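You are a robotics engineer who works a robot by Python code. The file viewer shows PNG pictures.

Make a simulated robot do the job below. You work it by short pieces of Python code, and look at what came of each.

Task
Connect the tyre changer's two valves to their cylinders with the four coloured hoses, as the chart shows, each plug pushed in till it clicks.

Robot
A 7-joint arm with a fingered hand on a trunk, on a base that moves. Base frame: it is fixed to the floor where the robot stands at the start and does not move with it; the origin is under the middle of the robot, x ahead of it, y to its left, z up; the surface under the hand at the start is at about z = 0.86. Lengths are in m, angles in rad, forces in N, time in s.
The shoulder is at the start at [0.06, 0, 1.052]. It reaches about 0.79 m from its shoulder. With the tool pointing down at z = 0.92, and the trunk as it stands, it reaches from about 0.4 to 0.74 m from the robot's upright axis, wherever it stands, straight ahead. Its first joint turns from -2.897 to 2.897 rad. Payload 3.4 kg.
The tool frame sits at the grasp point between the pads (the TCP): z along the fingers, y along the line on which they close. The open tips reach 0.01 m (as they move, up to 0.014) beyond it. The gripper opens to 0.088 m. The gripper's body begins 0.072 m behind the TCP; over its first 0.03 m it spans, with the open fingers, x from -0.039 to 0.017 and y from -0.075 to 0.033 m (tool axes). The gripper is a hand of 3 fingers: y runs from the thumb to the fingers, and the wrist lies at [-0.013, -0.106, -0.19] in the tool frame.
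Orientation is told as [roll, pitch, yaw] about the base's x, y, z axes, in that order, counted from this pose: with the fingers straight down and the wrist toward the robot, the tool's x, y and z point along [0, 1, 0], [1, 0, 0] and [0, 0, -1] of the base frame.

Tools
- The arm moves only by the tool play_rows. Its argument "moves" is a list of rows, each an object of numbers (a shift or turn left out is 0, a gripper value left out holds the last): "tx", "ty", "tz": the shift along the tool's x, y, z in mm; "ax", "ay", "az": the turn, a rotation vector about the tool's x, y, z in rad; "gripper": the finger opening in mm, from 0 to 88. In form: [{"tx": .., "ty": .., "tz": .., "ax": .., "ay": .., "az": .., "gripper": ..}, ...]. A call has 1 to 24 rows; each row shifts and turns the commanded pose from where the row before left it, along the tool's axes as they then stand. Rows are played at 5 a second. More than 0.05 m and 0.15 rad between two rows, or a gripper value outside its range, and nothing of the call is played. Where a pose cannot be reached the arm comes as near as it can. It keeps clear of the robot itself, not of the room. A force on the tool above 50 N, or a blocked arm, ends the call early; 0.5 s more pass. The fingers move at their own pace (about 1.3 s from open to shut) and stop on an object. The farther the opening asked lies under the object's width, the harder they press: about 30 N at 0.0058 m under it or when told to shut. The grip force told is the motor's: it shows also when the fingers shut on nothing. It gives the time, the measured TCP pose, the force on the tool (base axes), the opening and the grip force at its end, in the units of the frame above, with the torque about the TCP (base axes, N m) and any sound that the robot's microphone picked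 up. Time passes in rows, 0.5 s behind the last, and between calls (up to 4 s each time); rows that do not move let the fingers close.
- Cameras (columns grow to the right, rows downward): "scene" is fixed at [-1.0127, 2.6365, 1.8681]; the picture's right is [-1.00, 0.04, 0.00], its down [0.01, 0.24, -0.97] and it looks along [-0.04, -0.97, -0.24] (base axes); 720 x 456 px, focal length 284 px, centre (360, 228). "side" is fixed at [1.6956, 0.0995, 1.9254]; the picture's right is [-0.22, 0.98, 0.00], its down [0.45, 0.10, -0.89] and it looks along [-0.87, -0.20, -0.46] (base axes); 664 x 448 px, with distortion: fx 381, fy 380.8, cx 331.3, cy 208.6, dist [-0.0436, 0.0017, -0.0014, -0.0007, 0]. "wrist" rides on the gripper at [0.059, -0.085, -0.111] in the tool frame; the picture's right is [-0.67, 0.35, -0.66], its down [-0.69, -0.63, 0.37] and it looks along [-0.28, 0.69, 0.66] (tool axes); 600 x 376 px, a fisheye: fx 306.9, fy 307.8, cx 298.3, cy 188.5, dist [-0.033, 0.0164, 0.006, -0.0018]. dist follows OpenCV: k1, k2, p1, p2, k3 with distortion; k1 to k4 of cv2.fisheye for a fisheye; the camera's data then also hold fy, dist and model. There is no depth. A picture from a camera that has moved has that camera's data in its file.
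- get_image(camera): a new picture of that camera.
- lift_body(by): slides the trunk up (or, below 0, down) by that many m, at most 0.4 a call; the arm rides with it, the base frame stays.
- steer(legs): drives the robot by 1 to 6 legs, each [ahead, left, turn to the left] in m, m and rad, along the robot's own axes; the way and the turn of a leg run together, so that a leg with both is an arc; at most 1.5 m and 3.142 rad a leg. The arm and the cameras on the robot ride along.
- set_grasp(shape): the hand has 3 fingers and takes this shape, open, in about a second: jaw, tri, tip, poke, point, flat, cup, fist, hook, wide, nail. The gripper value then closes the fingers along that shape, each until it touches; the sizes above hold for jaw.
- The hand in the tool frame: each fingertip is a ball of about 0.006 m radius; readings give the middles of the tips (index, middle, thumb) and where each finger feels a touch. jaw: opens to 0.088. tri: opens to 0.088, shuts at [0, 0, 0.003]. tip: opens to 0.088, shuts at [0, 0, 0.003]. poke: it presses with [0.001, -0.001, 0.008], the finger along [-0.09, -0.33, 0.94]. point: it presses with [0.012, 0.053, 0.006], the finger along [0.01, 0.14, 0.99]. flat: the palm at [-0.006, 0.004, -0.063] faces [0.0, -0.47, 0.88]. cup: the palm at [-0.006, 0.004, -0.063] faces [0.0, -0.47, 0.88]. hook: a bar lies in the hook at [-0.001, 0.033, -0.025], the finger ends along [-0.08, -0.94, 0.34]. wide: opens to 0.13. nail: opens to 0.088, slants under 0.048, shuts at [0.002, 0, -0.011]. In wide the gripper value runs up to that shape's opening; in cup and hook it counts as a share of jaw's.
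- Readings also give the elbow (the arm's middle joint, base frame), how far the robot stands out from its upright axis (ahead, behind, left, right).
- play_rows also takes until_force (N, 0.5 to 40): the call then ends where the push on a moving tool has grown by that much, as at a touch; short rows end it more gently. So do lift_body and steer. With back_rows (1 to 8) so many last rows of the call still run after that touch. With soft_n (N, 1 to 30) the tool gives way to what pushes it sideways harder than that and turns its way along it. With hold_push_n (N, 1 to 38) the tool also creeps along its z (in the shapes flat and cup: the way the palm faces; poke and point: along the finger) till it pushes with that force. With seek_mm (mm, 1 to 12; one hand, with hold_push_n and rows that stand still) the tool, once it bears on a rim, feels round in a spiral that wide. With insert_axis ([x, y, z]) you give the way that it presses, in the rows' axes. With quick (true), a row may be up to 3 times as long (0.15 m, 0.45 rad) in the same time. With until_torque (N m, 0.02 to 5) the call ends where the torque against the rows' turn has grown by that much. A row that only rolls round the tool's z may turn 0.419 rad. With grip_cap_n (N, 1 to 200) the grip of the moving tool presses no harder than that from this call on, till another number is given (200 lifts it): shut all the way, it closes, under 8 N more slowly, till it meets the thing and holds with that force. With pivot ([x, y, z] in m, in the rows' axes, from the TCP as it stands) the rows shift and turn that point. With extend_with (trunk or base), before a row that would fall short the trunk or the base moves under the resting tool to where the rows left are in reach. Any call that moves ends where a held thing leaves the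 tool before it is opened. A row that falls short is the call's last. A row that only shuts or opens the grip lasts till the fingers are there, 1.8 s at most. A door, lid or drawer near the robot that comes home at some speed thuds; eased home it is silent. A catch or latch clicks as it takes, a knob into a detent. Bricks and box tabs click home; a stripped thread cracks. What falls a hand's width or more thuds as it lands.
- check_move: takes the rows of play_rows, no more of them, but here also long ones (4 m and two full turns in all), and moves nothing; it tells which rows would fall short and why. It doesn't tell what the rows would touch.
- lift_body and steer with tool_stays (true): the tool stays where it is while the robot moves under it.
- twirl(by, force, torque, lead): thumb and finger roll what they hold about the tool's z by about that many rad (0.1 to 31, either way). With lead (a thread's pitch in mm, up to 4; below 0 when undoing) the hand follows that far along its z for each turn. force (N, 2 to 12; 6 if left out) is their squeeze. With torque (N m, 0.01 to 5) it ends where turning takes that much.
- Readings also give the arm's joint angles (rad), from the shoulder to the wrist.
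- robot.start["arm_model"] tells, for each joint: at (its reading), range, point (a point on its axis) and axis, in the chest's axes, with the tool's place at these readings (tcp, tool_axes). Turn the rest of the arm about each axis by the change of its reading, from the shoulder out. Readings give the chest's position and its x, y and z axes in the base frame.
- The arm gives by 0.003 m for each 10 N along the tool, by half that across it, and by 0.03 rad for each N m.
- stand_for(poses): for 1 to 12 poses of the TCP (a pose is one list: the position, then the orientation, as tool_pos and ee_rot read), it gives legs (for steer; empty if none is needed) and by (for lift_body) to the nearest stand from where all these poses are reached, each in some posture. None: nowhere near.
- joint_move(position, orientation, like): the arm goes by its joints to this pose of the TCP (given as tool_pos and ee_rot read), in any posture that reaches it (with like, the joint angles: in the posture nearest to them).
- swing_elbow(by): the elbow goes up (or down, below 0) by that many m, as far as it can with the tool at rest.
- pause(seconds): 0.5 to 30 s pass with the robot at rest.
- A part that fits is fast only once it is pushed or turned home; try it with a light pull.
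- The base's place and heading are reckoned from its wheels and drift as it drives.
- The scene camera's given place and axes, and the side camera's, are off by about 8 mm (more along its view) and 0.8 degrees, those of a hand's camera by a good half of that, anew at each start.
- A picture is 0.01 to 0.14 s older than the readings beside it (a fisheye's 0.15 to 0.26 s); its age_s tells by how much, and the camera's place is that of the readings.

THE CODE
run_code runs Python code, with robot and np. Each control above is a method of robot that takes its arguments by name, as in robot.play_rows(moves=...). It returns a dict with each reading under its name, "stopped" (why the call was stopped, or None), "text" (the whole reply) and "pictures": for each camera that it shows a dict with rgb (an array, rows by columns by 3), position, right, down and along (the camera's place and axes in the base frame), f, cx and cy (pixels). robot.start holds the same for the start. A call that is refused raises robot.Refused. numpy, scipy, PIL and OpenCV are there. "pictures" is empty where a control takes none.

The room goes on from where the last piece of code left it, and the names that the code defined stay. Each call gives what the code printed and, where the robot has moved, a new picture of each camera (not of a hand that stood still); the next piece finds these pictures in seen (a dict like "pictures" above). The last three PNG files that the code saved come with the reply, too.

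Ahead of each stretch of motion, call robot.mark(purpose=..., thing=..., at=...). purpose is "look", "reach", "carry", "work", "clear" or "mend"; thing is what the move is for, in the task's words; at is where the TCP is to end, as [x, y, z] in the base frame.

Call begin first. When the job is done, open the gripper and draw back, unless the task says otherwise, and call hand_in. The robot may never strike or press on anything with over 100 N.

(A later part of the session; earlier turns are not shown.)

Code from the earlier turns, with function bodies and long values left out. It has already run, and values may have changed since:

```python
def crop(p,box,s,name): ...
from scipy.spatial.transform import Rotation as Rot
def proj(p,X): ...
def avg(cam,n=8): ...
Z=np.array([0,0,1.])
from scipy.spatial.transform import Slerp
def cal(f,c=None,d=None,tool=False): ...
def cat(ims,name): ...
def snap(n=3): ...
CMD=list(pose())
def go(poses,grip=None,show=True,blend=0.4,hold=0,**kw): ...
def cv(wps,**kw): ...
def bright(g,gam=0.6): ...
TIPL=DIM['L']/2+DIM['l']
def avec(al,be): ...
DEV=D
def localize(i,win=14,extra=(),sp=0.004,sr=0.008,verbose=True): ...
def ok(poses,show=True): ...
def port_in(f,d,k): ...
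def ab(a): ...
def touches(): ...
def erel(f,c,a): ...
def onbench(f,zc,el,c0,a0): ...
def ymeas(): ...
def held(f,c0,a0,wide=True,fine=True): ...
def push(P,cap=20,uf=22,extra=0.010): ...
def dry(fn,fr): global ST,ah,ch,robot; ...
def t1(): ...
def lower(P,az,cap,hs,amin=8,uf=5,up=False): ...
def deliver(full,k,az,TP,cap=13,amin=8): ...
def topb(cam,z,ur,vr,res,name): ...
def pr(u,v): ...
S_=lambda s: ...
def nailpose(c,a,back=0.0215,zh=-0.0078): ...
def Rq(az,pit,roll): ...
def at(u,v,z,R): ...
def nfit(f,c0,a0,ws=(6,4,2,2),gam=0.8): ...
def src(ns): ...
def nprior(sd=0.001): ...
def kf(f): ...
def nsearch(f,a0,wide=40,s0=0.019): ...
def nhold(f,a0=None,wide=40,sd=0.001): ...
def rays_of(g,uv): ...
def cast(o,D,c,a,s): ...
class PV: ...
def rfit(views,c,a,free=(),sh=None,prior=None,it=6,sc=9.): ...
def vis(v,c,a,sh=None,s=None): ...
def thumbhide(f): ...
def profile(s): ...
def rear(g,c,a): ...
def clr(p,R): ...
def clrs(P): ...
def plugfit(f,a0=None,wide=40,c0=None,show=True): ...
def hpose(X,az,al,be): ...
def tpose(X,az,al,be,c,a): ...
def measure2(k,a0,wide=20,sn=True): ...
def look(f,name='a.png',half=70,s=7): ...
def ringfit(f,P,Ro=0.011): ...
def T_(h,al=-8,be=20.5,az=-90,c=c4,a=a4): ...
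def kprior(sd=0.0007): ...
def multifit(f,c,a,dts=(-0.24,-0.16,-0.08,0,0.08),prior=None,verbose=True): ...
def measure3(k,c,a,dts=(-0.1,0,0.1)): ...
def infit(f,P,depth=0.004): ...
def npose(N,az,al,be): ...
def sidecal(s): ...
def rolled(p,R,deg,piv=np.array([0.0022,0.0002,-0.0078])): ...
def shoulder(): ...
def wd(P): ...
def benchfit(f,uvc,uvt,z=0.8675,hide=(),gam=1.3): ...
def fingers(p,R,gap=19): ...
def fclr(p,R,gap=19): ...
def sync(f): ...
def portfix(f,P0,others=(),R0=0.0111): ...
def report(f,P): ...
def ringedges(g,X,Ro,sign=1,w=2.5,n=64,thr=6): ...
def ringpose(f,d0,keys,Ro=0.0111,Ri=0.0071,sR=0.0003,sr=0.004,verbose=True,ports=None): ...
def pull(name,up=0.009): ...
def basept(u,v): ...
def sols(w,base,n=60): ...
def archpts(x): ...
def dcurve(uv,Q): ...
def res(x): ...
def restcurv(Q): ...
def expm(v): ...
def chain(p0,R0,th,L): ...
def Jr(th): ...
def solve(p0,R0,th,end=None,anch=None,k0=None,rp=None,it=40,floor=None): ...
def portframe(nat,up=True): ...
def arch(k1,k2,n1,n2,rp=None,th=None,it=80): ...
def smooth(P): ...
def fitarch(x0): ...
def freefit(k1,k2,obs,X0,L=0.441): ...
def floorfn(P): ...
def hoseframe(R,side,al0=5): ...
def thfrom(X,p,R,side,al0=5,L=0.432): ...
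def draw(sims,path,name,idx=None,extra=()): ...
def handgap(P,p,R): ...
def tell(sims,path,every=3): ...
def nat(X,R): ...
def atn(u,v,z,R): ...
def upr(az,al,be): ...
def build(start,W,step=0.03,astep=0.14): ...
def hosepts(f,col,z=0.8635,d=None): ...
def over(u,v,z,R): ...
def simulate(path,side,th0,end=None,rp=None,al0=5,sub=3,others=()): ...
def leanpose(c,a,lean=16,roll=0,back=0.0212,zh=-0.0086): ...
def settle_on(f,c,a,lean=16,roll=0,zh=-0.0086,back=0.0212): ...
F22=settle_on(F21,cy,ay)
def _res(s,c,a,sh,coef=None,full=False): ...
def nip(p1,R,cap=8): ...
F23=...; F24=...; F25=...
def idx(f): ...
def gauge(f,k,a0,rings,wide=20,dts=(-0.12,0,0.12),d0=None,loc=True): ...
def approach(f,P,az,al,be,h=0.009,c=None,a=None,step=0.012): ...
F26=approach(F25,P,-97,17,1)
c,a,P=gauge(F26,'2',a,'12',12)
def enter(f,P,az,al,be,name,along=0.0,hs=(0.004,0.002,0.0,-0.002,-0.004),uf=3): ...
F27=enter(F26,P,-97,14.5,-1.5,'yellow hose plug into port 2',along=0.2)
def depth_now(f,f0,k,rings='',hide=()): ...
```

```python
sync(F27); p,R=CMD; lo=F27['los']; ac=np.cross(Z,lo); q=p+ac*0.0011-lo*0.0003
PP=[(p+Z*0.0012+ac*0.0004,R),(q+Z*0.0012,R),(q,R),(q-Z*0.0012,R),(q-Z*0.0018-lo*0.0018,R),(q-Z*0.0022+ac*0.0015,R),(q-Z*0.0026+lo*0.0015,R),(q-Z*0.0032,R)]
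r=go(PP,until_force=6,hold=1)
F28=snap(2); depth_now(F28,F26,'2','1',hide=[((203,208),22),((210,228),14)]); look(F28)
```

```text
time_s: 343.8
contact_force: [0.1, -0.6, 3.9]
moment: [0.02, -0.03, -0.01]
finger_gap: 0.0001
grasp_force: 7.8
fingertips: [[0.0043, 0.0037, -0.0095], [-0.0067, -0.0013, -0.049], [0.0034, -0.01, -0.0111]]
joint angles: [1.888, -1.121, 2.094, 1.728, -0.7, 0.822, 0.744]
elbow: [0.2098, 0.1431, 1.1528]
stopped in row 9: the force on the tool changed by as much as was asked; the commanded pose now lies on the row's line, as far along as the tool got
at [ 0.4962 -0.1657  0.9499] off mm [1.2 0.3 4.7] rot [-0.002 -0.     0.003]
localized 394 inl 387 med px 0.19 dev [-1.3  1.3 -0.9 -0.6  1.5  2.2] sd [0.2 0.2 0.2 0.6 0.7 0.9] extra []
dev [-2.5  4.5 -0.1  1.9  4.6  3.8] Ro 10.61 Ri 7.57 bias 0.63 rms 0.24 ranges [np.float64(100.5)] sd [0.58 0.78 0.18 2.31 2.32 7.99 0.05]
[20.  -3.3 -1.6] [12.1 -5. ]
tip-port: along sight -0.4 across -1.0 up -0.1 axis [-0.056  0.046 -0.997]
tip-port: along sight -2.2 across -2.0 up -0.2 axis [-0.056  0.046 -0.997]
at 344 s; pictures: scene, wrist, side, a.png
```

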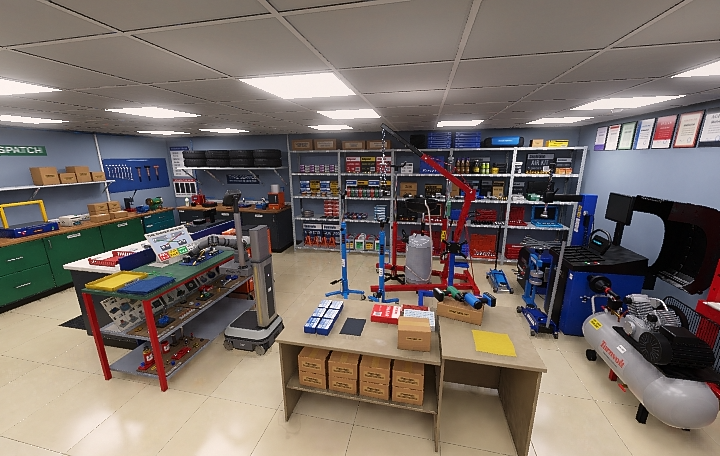

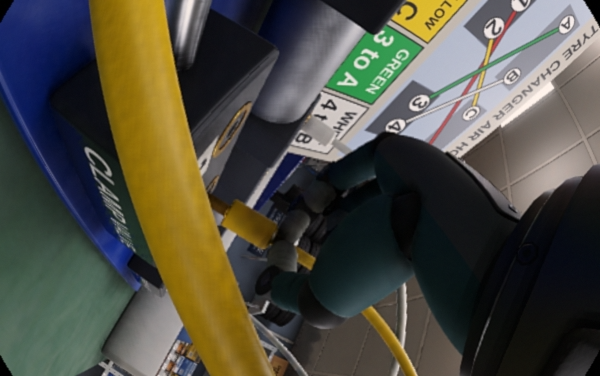

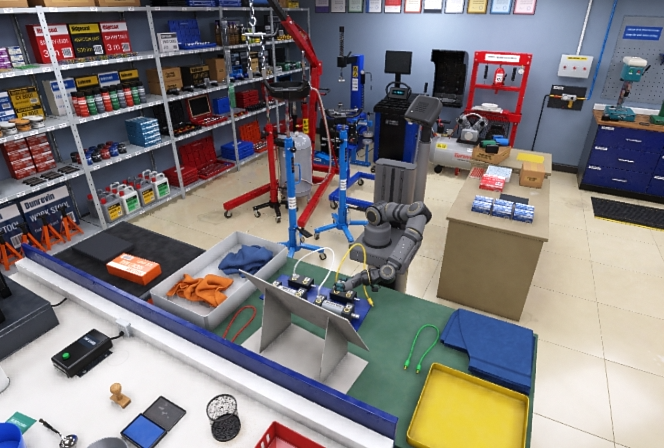

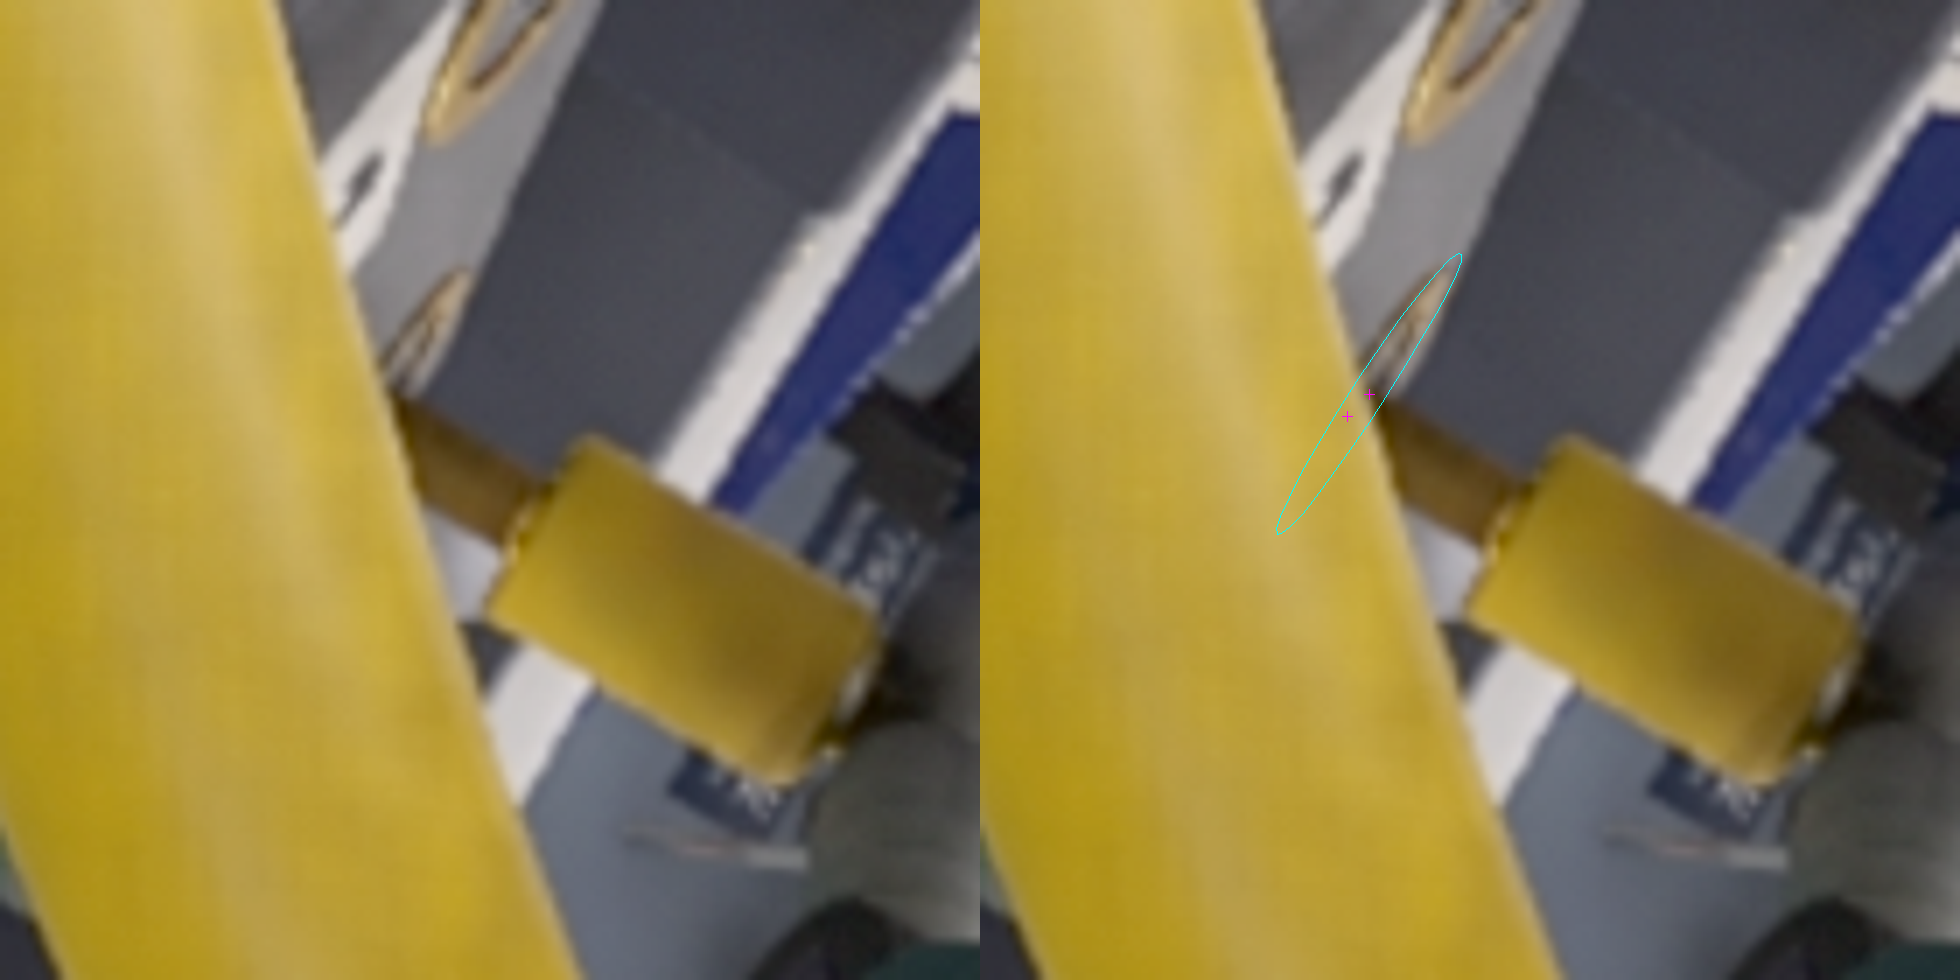

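```python
sync(F28); p,R=CMD
robot.mark(purpose='mend',thing='yellow hose plug off the rim of port 2',at=[float(x) for x in p+Z*0.0045])
r=go([(p+Z*0.0025,R),(p+Z*0.0045,R)],hold=1)
F29=snap(3); c,a=multifit(F29,*F28['plug'],(-0.1,0,0.1)); d=localize(idx(F29)); 
P1=port_in(F29,d,'2')+(F26['P']-port_in(F26,DEV[idx(F26)],'2')); F29['P']=P1; report(F29,P1); look(F29); cat(vis(F29['v'],c,a),'b.png')
```

```text
time_s: 344.6
contact_force: [0.2, -0.5, -0.6]
moment: [0.0, -0.03, -0.02]
finger_gap: 0.0001
grasp_force: 8.0
fingertips: [[0.004, 0.0054, -0.0082], [-0.0067, -0.0013, -0.049], [0.0034, -0.01, -0.0111]]
joint angles: [1.885, -1.114, 2.089, 1.731, -0.7, 0.824, 0.738]
elbow: [0.2082, 0.1426, 1.1548]
at [ 0.4969 -0.1664  0.9528] off mm [ 0.7 -0.7 -1.5] rot [ 0.    -0.    -0.001]
   -0.1 k [-4.2 -9.4] [22.4  2.6] cost 0.2537 tip [44.  -2.2  7.5]
   0 k [-0.7 -3.5] [ 8.3 -6.1] cost 0.2574 tip [45.5 -5.3  2.7]
   0.1 k [-0.7 -3.5] [ 8.1 -6.3] cost 0.2586 tip [45.4 -5.4  2.6]
localized 393 inl 389 med px 0.17 dev [-1.9  2.2 -1.6 -0.2  2.4  3.6] sd [0.2 0.2 0.2 0.6 0.7 0.9] extra []
tip-port: along sight 4.5 across -0.3 up 1.6 axis [ 0.053 -0.149 -0.987]
at 345 s; pictures: scene, wrist, side, a.png, b.png
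```

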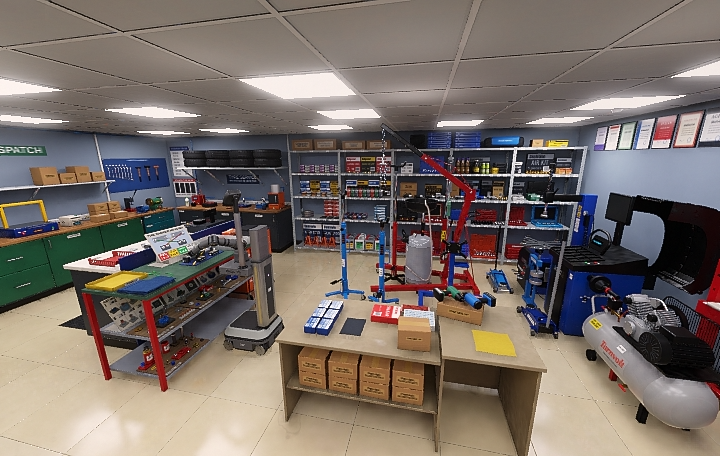

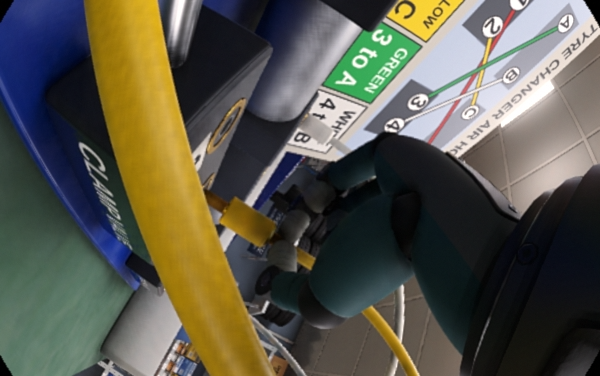

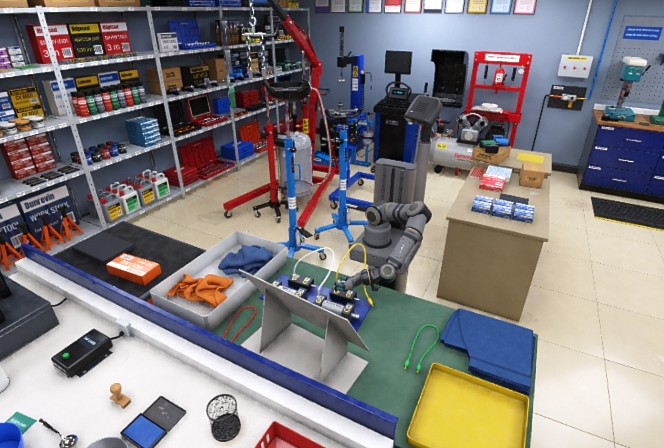

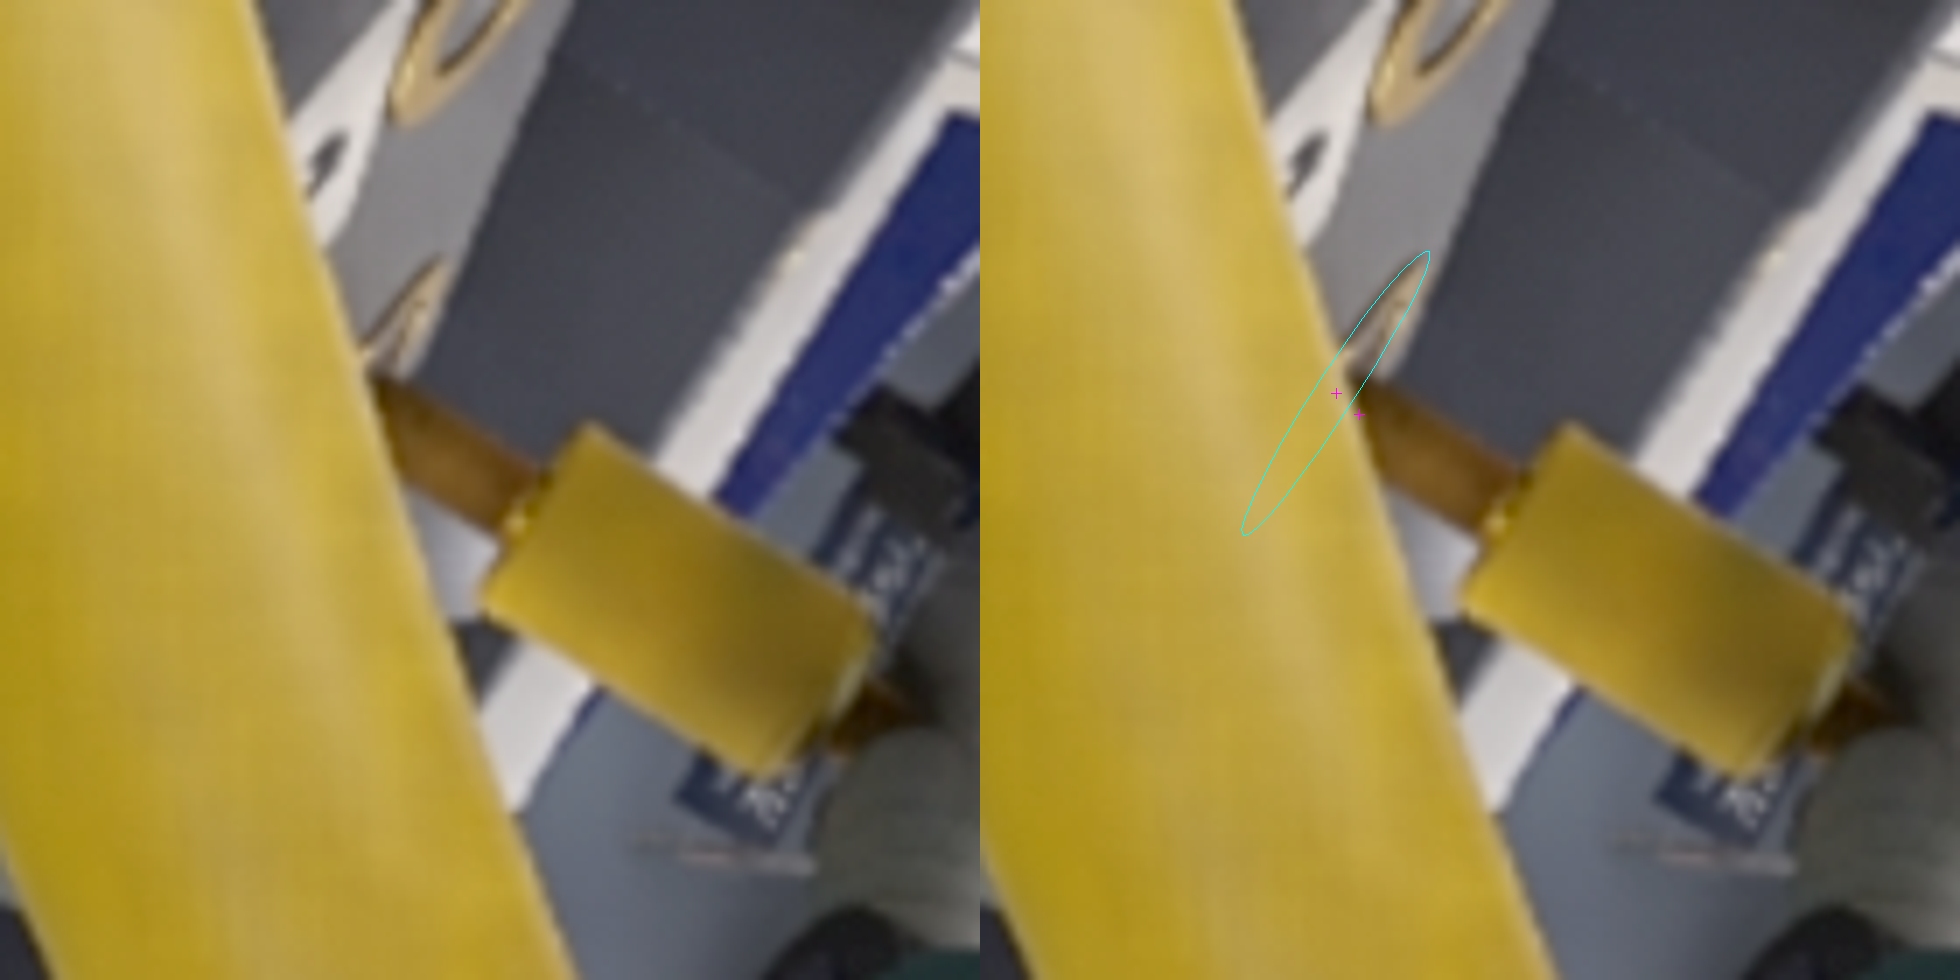

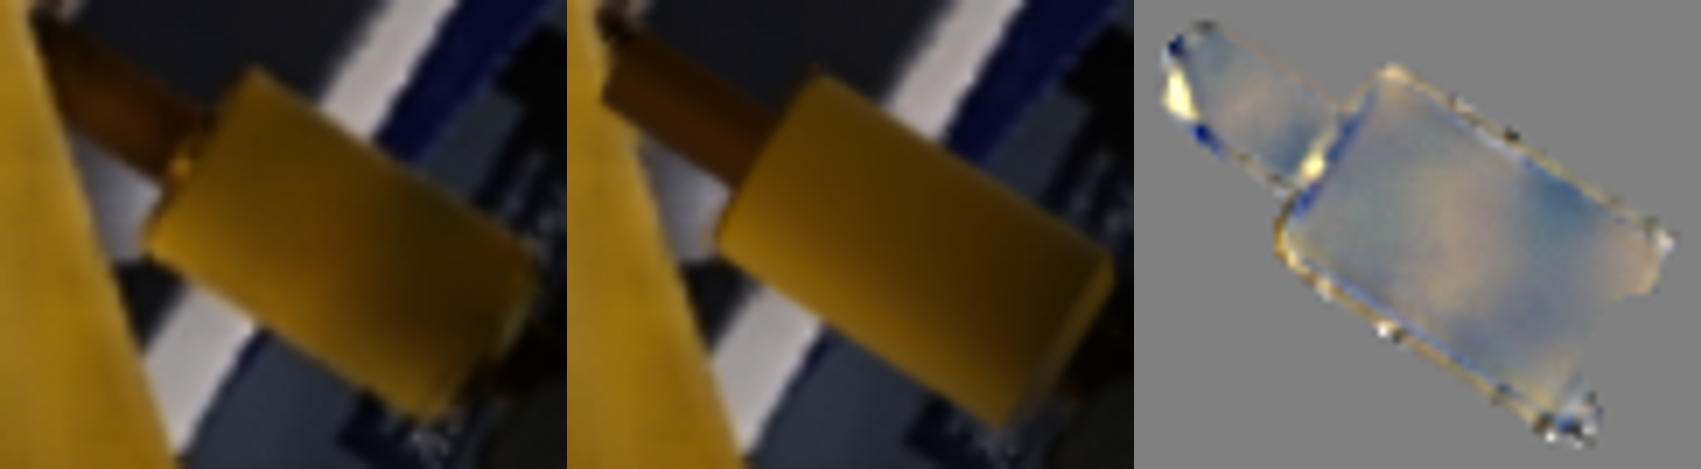

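```python
c,a=F22['plug']
c23,a23=multifit(F23,c,a,(-0.08,0,0.08)); c24,a24=multifit(F24,c23,a23,(-0.08,0,0.08))
def kpr(k,sd=0.0003):
    def pr(c,a):
        w=k-c; return (w-(w@a)*a)/sd
    return pr
k24=c24+a24*(0.003-c24[0])/a24[0]; print('k',k24)
g=cal(F24,tool=True)
for nm,f in (('25',F25),('26',F26),('29',F29)):
    print(nm); c,a=multifit(f,*f['plug'],(-0.15,0,0.15),prior=kpr(k24,0.00015)); report(f,f['P'])
for f in (F23,F24,F25,F26,F29): c,a=f['plug']; print(np.round(proj(g,np.array([c+a*0.025,c+a*0.012,c-a*0.012])).ravel(),1))
cat([crop(bright(x,0.6),(195,185,285,255),7,'t.jpg') for x in (F24,F26,F29)],'a.png')
```

```text
-0.08 k [ -2.7 -12. ] [17.7 -2.3] cost 0.1737 tip [46.4 -4.6  1.9]
   0 k [ -3.  -12.4] [17.2 -2.8] cost 0.1809 tip [46.6 -5.2  1.1]
   0.08 k [ -3.3 -12.9] [17.2 -2.9] cost 0.1906 tip [46.7 -5.7  0.6]
   -0.08 k [ -5.5 -16.1] [17.7 -2.2] cost 0.3592 tip [47.1 -7.3 -2. ]
   0 k [ -4.4 -14.4] [16.7 -3. ] cost 0.3634 tip [47.  -6.8 -1.2]
   0.08 k [ -3.9 -13.7] [15.8 -3.7] cost 0.3642 tip [47.2 -6.8 -1.2]
k [ 0.003      -0.00549331 -0.01610236]
25
   -0.15 k [ -6.6 -15.2] [28.5  3.4] cost 0.4530 tip [43.6 -3.8  6.8]
   0 k [ -6.6 -15.3] [23.5  0.4] cost 0.4265 tip [45.  -6.3  2.9]
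   0.15 k [ -6.6 -15.3] [21.9 -0.5] cost 0.4286 tip [45.5 -7.   1.8]
tip-port: along sight -17.9 across -5.5 up 36.6 axis [-0.294 -0.147 -0.944]
26
   -0.15 k [ -6.1 -15.6] [39.   8.7] cost 0.3258 tip [39.8  1.2 14.3]
   0 k [ -6.1 -15.6] [33.  5.] cost 0.3280 tip [41.9 -2.   9.8]
   0.15 k [ -6.1 -15.5] [29.3  3. ] cost 0.3278 tip [43.2 -3.7  7. ]
tip-port: along sight 13.5 across -1.1 up 9.4 axis [ 0.089 -0.382 -0.92 ]
29
   -0.15 k [ -6.  -15.7] [34.5  5.6] cost 0.3685 tip [41.7 -1.3 10.8]
   0 k [ -6.  -15.7] [33.2  4.9] cost 0.3683 tip [42.1 -2.   9.8]
   0.15 k [ -5.9 -15.7] [31.9  4. ] cost 0.3719 tip [42.5 -2.7  8.8]
tip-port: along sight 6.9 across -1.7 up 2.9 axis [ 0.067 -0.334 -0.94 ]
[203.5 190.4 227.6 205.2 273.1 232.2]
[202.8 190.2 227.8 205.5 274.9 233.5]
[202.8 195.7 226.8 210.  273.5 236.5]
[208.6 200.8 228.8 212.  270.7 234.3]
[205.9 199.  227.9 211.1 272.5 234.8]
at 345 s; pictures: a.png
```

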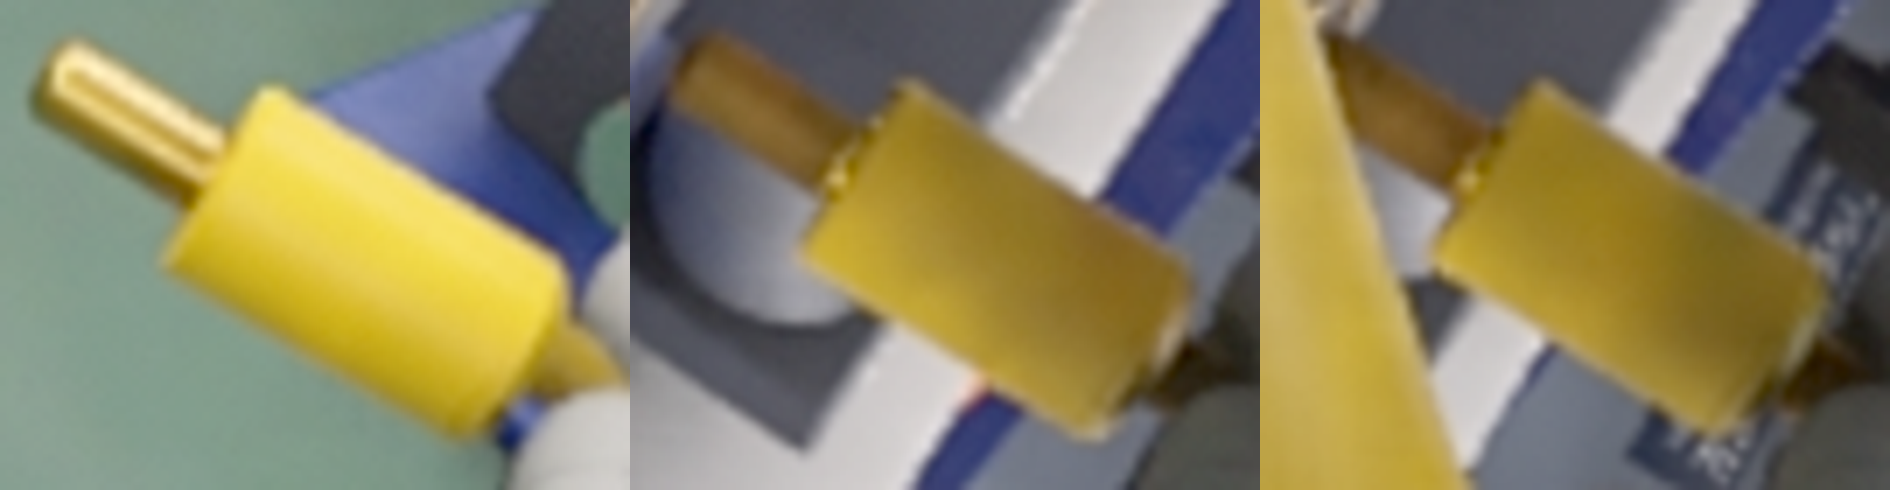

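```python
def refit(f,c,a,n=4,prior=None,hide=()):
    g=cal(f,tool=True)
    for k in range(n):
        v=PV(g,c,a,hide=thumbhide(f)+rear(g,c,a)+list(hide),sig=0.6,gam=1.3); c,a,sh,sd,rms=rfit([v],c,a,it=5,prior=prior)
    k=c+a*(0.003-c[0])/a[0]; f['plug']=(c,a); f['v']=v; print('  k',np.round(k[1:]*1000,1),ab(a),'tip',np.round((c+a*TIPL)*1000,1),'range c %.1f tip %.1f'%(np.linalg.norm(c-g['position'])*1e3,np.linalg.norm(c+a*TIPL-g['position'])*1e3),'rms %.2f'%rms); return c,a
refit(F22,*F22['plug'],2)
for f in (F23,F24):
    c,a=nsearch(f,avec(16,-2),8); refit(f,c,a)
c24,a24=F24['plug']
for f in (F25,F26): refit(f,c24,a24)
refit(F29,c24,a24,hide=[((200,203),12)])
cat(vis(F24['v'],*F24['plug']),'a.png'); cat(vis(F26['v'],*F26['plug']),'b.png')
```

```text
k [-0.9 -7.9] [17.1  1.1] tip [45.2 -0.1  5.1] range c 144.1 tip 146.3 rms 2.78
search [20.  1. 19.  0.  1.] 36.9
  k [-3.7 -8.5] [15.5 -3.2] tip [45.9 -6.2  3.4] range c 140.8 tip 141.4 rms 2.87
search [18. -2. 19.  0.  0.] 35.5
  k [-2.6 -6.9] [12.6 -5.3] tip [46.2 -6.7  2.7] range c 141.5 tip 140.6 rms 3.02
  k [-2.6 -6.3] [12.8 -4. ] tip [46.  -5.7  3.5] range c 142.3 tip 141.8 rms 3.41
  k [-1.7 -5. ] [11.3 -4. ] tip [46.1 -4.8  3.7] range c 143.5 tip 142.4 rms 2.94
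  k [-1.1 -4.2] [ 7.5 -6.9] tip [47.  -6.4  1.6] range c 142.8 tip 139.7 rms 3.47
at 345 s; pictures: a.png, b.png
```

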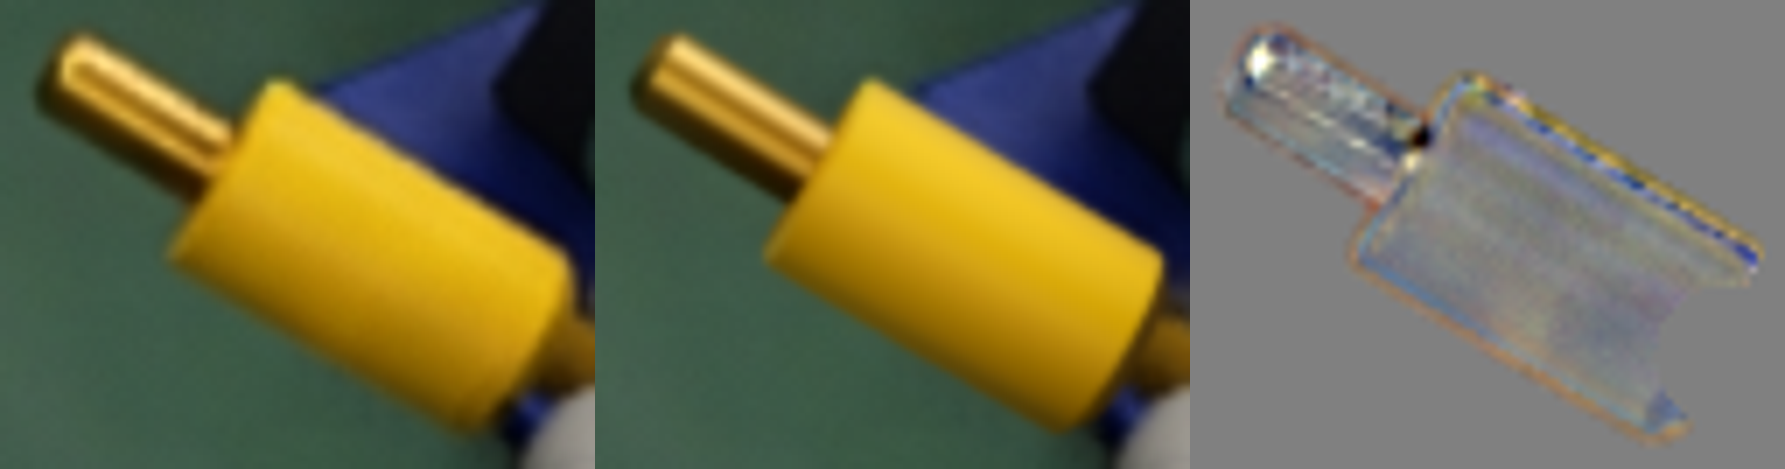

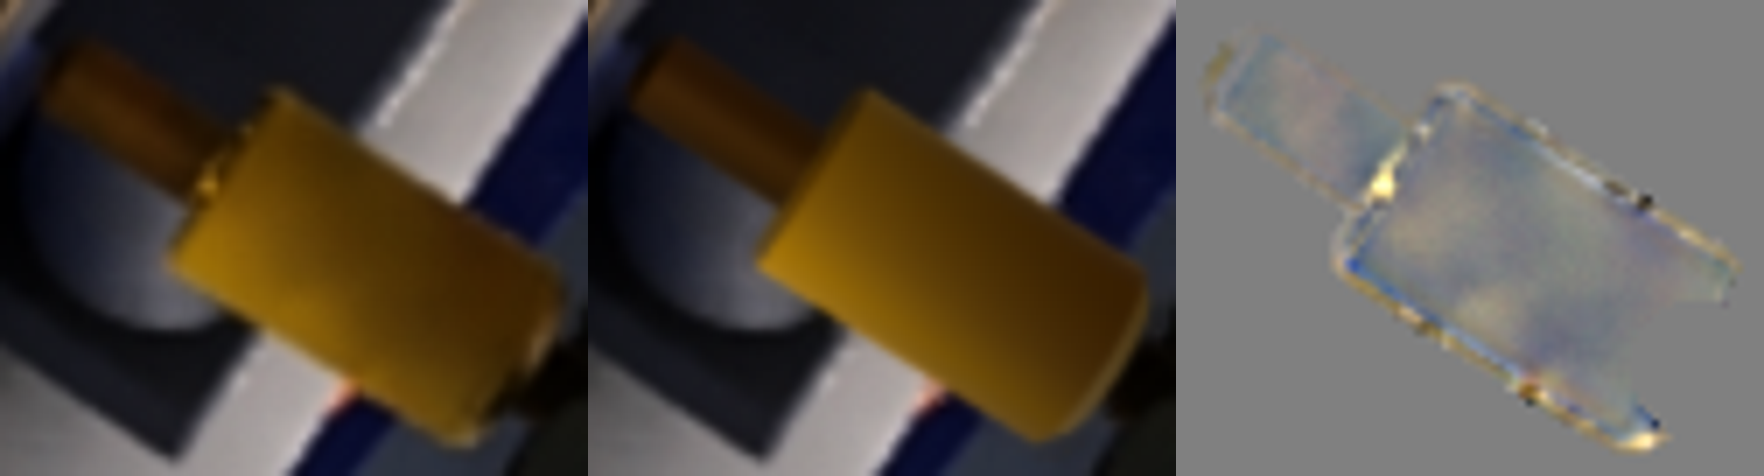

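```python
g=cal(F29,tool=True); c,a=F29['plug']; t_=c+a*TIPL; dr=(t_-g['position'])/np.linalg.norm(t_-g['position']); t_=g['position']+dr*0.1416
a=avec(13,-3); F29['plug']=(t_-a*TIPL,a); P=F29['P']; report(F29,P)
sync(F29); p,R=CMD; tip=p+R@t_; lo=F29['los']; ac=np.cross(Z,lo); dxy=(P+lo*0.0006-tip)*[1,1,0]; h0=(tip-P)[2]; print(np.round(dxy*1000,1),h0)
q=p+dxy-Z*h0
PP=[(p+dxy*0.7+Z*0.0003,R),(p+dxy,R),(q+Z*0.0003,R),(q-Z*0.001,R),(q-Z*0.0018+lo*0.0015,R),(q-Z*0.0024+ac*0.0012,R),(q-Z*0.003-lo*0.0012,R),(q-Z*0.0042,R)]
robot.mark(purpose='work',thing='yellow hose plug into port 2',at=[float(x) for x in q-Z*0.012])
r=go(PP,until_force=5,hold=1)
F30=snap(2); F26['plug']=F29['plug']; depth_now(F30,F26,'2','',hide=[((203,208),16)]); look(F30)
```

```text
tip-port: along sight -1.4 across -0.3 up -0.1 axis [-0.023  0.026 -0.999]
[ 0.6 -1.9  0. ] -0.00011422969157526275
time_s: 346.6
contact_force: [-0.5, -0.6, 3.4]
moment: [0.03, -0.03, 0.01]
finger_gap: 0.0001
grasp_force: 8.0
fingertips: [[0.004, 0.0054, -0.0082], [-0.0067, -0.0013, -0.049], [0.0034, -0.01, -0.0111]]
joint angles: [1.894, -1.124, 2.093, 1.724, -0.696, 0.819, 0.74]
elbow: [0.2095, 0.1431, 1.1494]
at [ 0.4971 -0.1678  0.9488] off mm [-0.4  0.5  0.1] rot [ 0.    -0.     0.002]
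localized 388 inl 384 med px 0.18 dev [-1.   1.5  0.8 -1.6  1.8  1.5] sd [0.2 0.2 0.2 0.6 0.7 0.9] extra []
[21.4 -3.1 -1.9] [ 8.9 -5.4]
tip-port: along sight 0.2 across 0.9 up -0.8 axis [-0.055  0.103 -0.993]
at 347 s; pictures: scene, wrist, side, a.png
```

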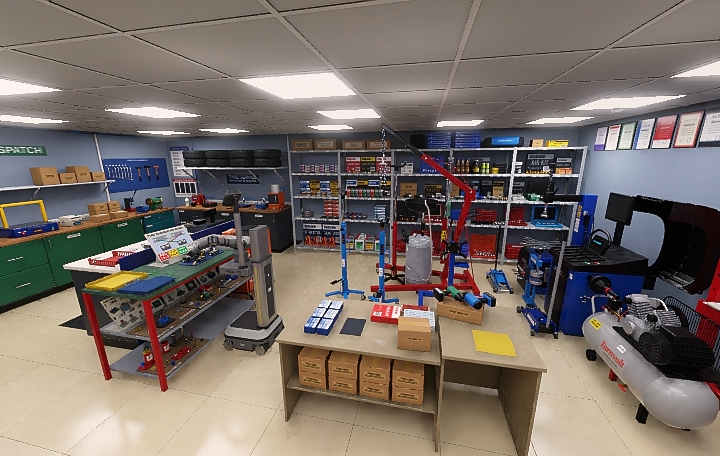

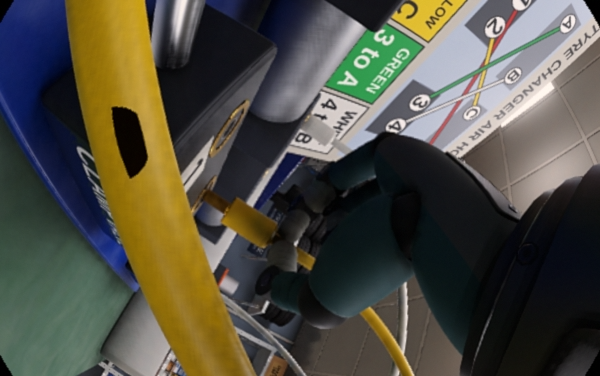

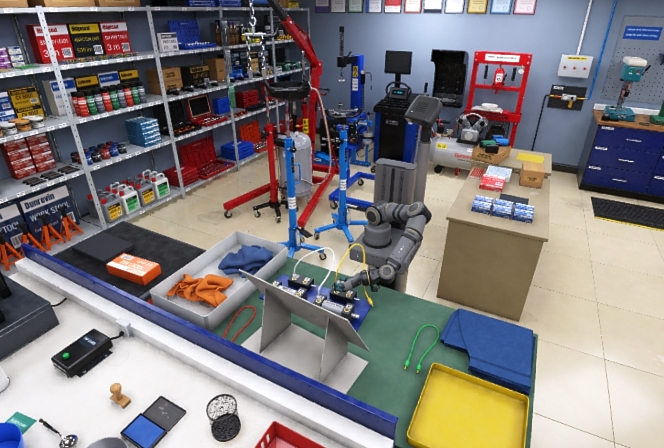

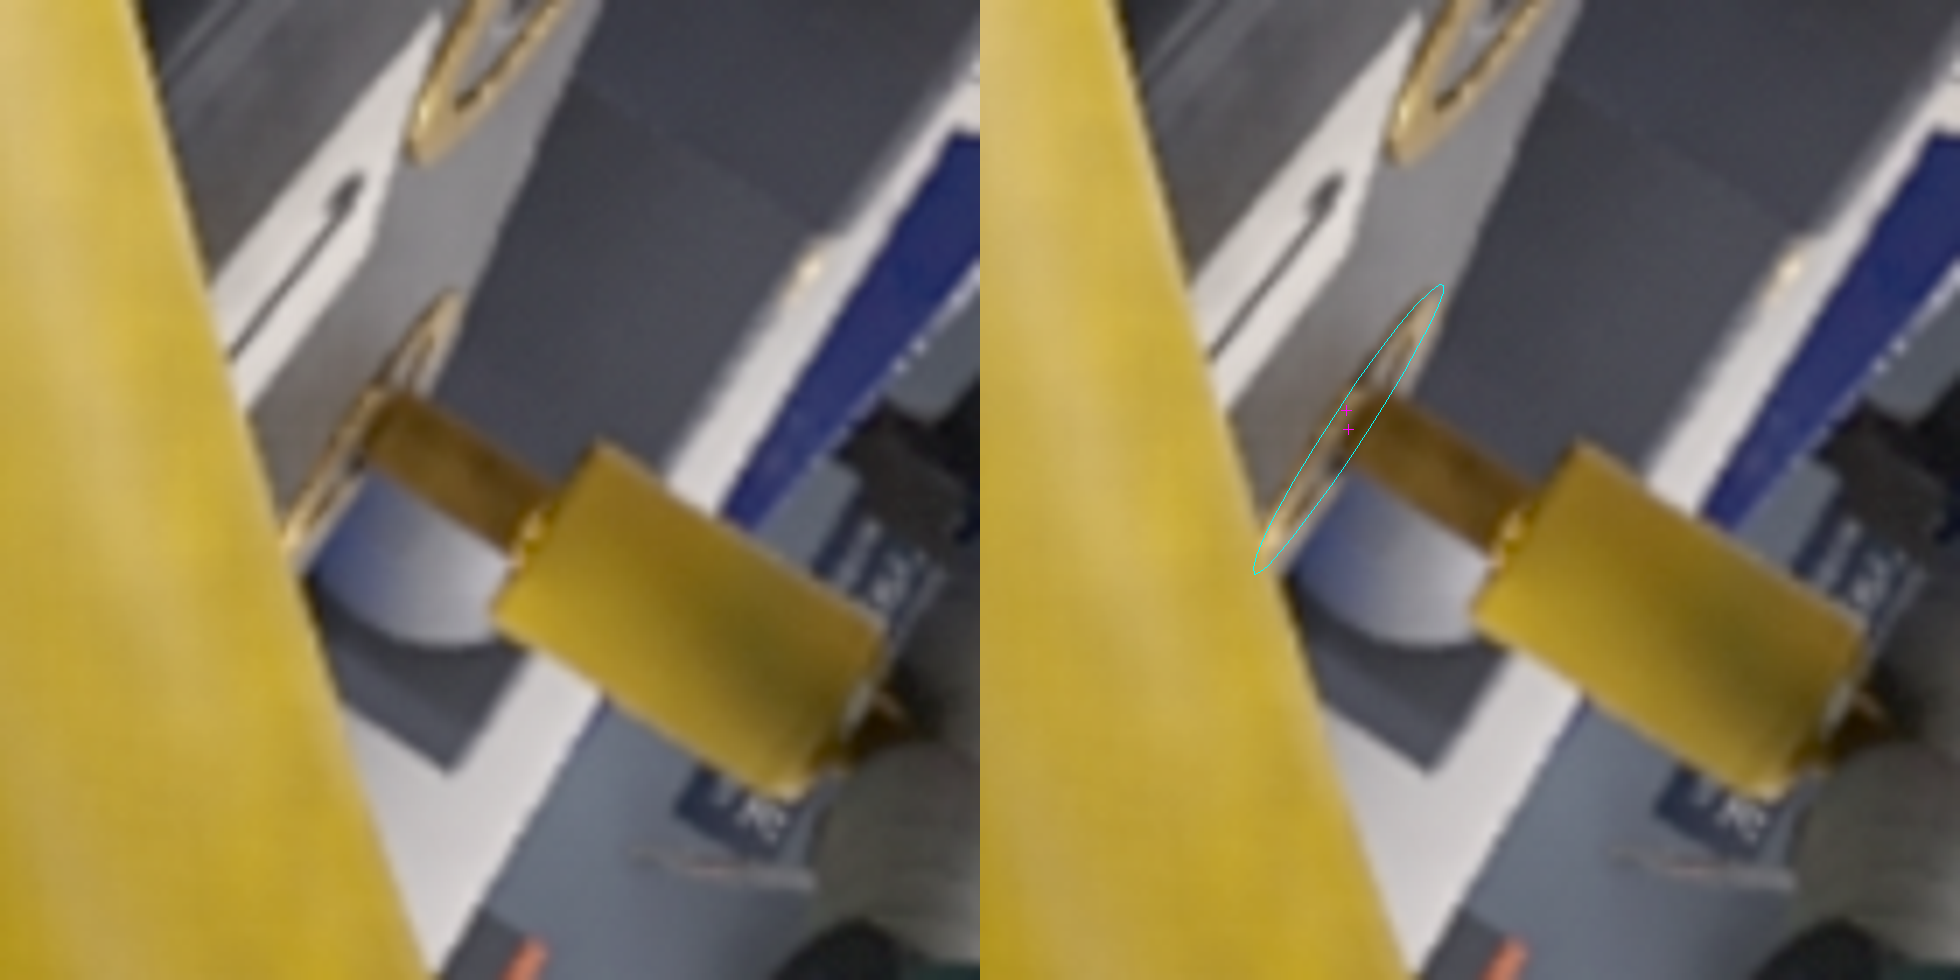

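```python
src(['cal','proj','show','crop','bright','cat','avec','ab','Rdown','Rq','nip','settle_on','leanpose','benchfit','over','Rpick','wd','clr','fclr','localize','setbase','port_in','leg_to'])
f=snap(3); F31=f
from PIL import Image
Image.fromarray(bright(f,0.7)['rgb']).resize((1500,940),Image.LANCZOS).save('a.png')
s=avg('side') if 'avg' in globals() else None
print(type(s))
```

```text
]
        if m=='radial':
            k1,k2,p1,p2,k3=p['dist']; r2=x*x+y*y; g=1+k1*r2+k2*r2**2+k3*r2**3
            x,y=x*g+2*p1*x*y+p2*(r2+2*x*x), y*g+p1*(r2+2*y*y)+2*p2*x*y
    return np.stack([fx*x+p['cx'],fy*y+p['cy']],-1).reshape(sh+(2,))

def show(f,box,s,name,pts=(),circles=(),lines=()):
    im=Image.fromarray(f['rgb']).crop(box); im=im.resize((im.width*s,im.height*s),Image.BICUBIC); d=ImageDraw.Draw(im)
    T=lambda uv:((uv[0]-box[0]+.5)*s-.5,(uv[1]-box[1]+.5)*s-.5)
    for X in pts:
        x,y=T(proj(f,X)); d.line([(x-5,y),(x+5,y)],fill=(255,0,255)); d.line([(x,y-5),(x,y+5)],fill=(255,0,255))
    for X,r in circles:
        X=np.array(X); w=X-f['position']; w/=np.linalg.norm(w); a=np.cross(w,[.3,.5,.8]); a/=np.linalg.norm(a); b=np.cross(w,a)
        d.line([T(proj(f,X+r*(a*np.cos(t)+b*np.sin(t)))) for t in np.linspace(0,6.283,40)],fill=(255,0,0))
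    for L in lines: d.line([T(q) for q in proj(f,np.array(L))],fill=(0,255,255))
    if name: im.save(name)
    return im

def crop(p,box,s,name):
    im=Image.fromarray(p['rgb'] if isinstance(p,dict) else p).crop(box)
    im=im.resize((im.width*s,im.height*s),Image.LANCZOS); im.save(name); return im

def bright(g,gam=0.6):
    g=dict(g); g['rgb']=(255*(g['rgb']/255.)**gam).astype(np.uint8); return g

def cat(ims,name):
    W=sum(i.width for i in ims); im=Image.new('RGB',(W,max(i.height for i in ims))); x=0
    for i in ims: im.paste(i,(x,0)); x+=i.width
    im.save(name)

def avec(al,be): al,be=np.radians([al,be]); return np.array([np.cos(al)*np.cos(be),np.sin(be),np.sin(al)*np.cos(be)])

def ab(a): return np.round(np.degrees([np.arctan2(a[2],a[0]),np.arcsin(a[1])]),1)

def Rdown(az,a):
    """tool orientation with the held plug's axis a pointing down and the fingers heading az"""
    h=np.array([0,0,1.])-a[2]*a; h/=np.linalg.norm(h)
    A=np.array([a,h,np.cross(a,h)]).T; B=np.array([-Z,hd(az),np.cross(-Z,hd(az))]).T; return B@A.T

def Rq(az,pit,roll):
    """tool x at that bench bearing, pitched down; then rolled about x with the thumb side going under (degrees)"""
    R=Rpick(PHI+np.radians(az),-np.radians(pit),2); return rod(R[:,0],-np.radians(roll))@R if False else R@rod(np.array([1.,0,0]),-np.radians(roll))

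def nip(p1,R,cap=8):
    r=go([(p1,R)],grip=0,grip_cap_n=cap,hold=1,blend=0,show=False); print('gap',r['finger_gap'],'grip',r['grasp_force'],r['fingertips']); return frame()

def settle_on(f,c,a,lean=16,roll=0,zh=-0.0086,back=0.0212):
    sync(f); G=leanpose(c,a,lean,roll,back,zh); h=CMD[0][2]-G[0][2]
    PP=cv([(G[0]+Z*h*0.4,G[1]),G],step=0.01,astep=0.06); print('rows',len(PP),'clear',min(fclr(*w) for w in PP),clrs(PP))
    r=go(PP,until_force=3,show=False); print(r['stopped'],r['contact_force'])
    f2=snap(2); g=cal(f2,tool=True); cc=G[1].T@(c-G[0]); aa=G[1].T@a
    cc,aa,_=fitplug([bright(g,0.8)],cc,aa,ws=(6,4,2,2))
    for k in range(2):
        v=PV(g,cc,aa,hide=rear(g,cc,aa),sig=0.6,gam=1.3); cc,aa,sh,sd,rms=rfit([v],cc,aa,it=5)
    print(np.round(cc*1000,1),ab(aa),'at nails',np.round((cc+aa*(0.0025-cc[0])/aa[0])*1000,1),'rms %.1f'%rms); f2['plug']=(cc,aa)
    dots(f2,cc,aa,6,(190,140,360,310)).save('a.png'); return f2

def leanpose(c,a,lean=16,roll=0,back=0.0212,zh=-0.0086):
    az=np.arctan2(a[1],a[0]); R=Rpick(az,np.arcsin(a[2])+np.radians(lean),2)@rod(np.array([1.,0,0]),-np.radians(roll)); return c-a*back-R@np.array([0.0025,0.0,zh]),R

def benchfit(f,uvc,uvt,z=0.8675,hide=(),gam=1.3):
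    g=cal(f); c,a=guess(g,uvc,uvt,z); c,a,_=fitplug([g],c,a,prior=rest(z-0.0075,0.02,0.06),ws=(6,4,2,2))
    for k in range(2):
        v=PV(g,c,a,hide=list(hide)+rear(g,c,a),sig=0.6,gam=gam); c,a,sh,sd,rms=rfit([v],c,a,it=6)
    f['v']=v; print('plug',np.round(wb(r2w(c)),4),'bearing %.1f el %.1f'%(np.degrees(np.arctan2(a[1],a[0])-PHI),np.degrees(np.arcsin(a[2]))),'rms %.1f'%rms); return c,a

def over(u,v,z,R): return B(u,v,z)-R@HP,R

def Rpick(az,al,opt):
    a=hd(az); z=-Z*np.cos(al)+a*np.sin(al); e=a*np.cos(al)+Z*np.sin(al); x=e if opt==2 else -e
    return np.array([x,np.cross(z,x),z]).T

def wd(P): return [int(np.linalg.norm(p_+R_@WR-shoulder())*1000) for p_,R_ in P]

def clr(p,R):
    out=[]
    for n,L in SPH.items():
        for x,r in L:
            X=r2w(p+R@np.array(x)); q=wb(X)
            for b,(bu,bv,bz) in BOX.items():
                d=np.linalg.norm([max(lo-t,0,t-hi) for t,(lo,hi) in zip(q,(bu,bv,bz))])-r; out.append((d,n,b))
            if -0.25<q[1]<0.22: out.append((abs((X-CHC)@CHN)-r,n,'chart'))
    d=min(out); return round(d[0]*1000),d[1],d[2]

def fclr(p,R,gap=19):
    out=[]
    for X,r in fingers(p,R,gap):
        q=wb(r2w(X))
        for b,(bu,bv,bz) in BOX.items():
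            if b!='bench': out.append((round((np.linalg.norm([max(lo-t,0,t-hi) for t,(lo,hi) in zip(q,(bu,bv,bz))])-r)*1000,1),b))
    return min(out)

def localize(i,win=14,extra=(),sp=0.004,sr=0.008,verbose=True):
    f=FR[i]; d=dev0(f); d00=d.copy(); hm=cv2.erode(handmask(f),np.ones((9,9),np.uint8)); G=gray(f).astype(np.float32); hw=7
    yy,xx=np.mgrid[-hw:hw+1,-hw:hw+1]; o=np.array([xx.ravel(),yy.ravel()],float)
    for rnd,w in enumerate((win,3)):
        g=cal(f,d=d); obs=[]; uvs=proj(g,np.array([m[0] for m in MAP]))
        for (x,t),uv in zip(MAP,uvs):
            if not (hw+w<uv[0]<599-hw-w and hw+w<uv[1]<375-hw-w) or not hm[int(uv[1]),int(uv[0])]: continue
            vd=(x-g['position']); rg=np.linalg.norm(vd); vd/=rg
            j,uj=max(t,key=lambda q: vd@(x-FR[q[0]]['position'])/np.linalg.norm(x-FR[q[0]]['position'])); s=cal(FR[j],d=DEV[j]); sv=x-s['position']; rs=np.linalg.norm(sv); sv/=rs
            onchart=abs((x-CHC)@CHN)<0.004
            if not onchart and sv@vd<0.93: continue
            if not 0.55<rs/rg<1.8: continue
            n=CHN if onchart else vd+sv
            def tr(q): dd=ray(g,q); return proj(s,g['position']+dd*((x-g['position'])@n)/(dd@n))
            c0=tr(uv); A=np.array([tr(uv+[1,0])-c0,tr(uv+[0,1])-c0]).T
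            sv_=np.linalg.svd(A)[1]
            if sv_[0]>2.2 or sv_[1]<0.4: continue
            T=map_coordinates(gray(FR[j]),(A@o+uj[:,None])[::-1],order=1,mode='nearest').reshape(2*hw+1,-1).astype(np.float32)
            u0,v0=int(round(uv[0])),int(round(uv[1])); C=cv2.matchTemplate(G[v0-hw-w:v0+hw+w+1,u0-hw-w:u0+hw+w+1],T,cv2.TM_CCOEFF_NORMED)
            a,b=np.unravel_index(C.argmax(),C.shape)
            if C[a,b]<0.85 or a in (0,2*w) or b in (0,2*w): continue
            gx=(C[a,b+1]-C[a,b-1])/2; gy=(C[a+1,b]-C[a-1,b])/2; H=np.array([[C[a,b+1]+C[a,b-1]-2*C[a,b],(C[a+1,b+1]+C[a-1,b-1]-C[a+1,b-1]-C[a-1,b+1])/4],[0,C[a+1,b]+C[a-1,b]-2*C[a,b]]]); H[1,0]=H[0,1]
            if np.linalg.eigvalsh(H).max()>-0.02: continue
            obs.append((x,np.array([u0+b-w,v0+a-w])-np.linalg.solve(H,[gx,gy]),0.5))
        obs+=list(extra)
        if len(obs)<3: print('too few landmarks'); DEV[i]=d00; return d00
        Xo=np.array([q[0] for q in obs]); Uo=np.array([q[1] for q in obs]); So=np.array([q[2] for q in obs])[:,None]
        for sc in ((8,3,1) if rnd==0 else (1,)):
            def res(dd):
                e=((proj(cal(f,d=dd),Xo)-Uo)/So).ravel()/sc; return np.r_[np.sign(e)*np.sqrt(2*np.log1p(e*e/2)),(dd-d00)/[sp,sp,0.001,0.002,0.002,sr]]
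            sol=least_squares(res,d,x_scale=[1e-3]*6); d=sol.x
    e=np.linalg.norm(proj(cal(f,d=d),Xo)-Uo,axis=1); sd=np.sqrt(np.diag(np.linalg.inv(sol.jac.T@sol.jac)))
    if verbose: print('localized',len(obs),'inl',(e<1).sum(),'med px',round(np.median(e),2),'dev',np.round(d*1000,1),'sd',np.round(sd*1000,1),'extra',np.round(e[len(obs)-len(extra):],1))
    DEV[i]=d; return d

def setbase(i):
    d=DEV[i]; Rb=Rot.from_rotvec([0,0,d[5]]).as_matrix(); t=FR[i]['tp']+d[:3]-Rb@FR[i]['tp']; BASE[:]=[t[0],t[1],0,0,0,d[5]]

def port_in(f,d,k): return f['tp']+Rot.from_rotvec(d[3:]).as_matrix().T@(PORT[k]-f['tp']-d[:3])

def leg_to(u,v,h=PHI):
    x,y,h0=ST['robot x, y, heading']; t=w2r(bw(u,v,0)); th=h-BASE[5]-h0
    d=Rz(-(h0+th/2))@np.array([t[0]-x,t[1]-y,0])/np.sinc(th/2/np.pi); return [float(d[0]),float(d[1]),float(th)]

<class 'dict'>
at 347 s; pictures: a.png
```

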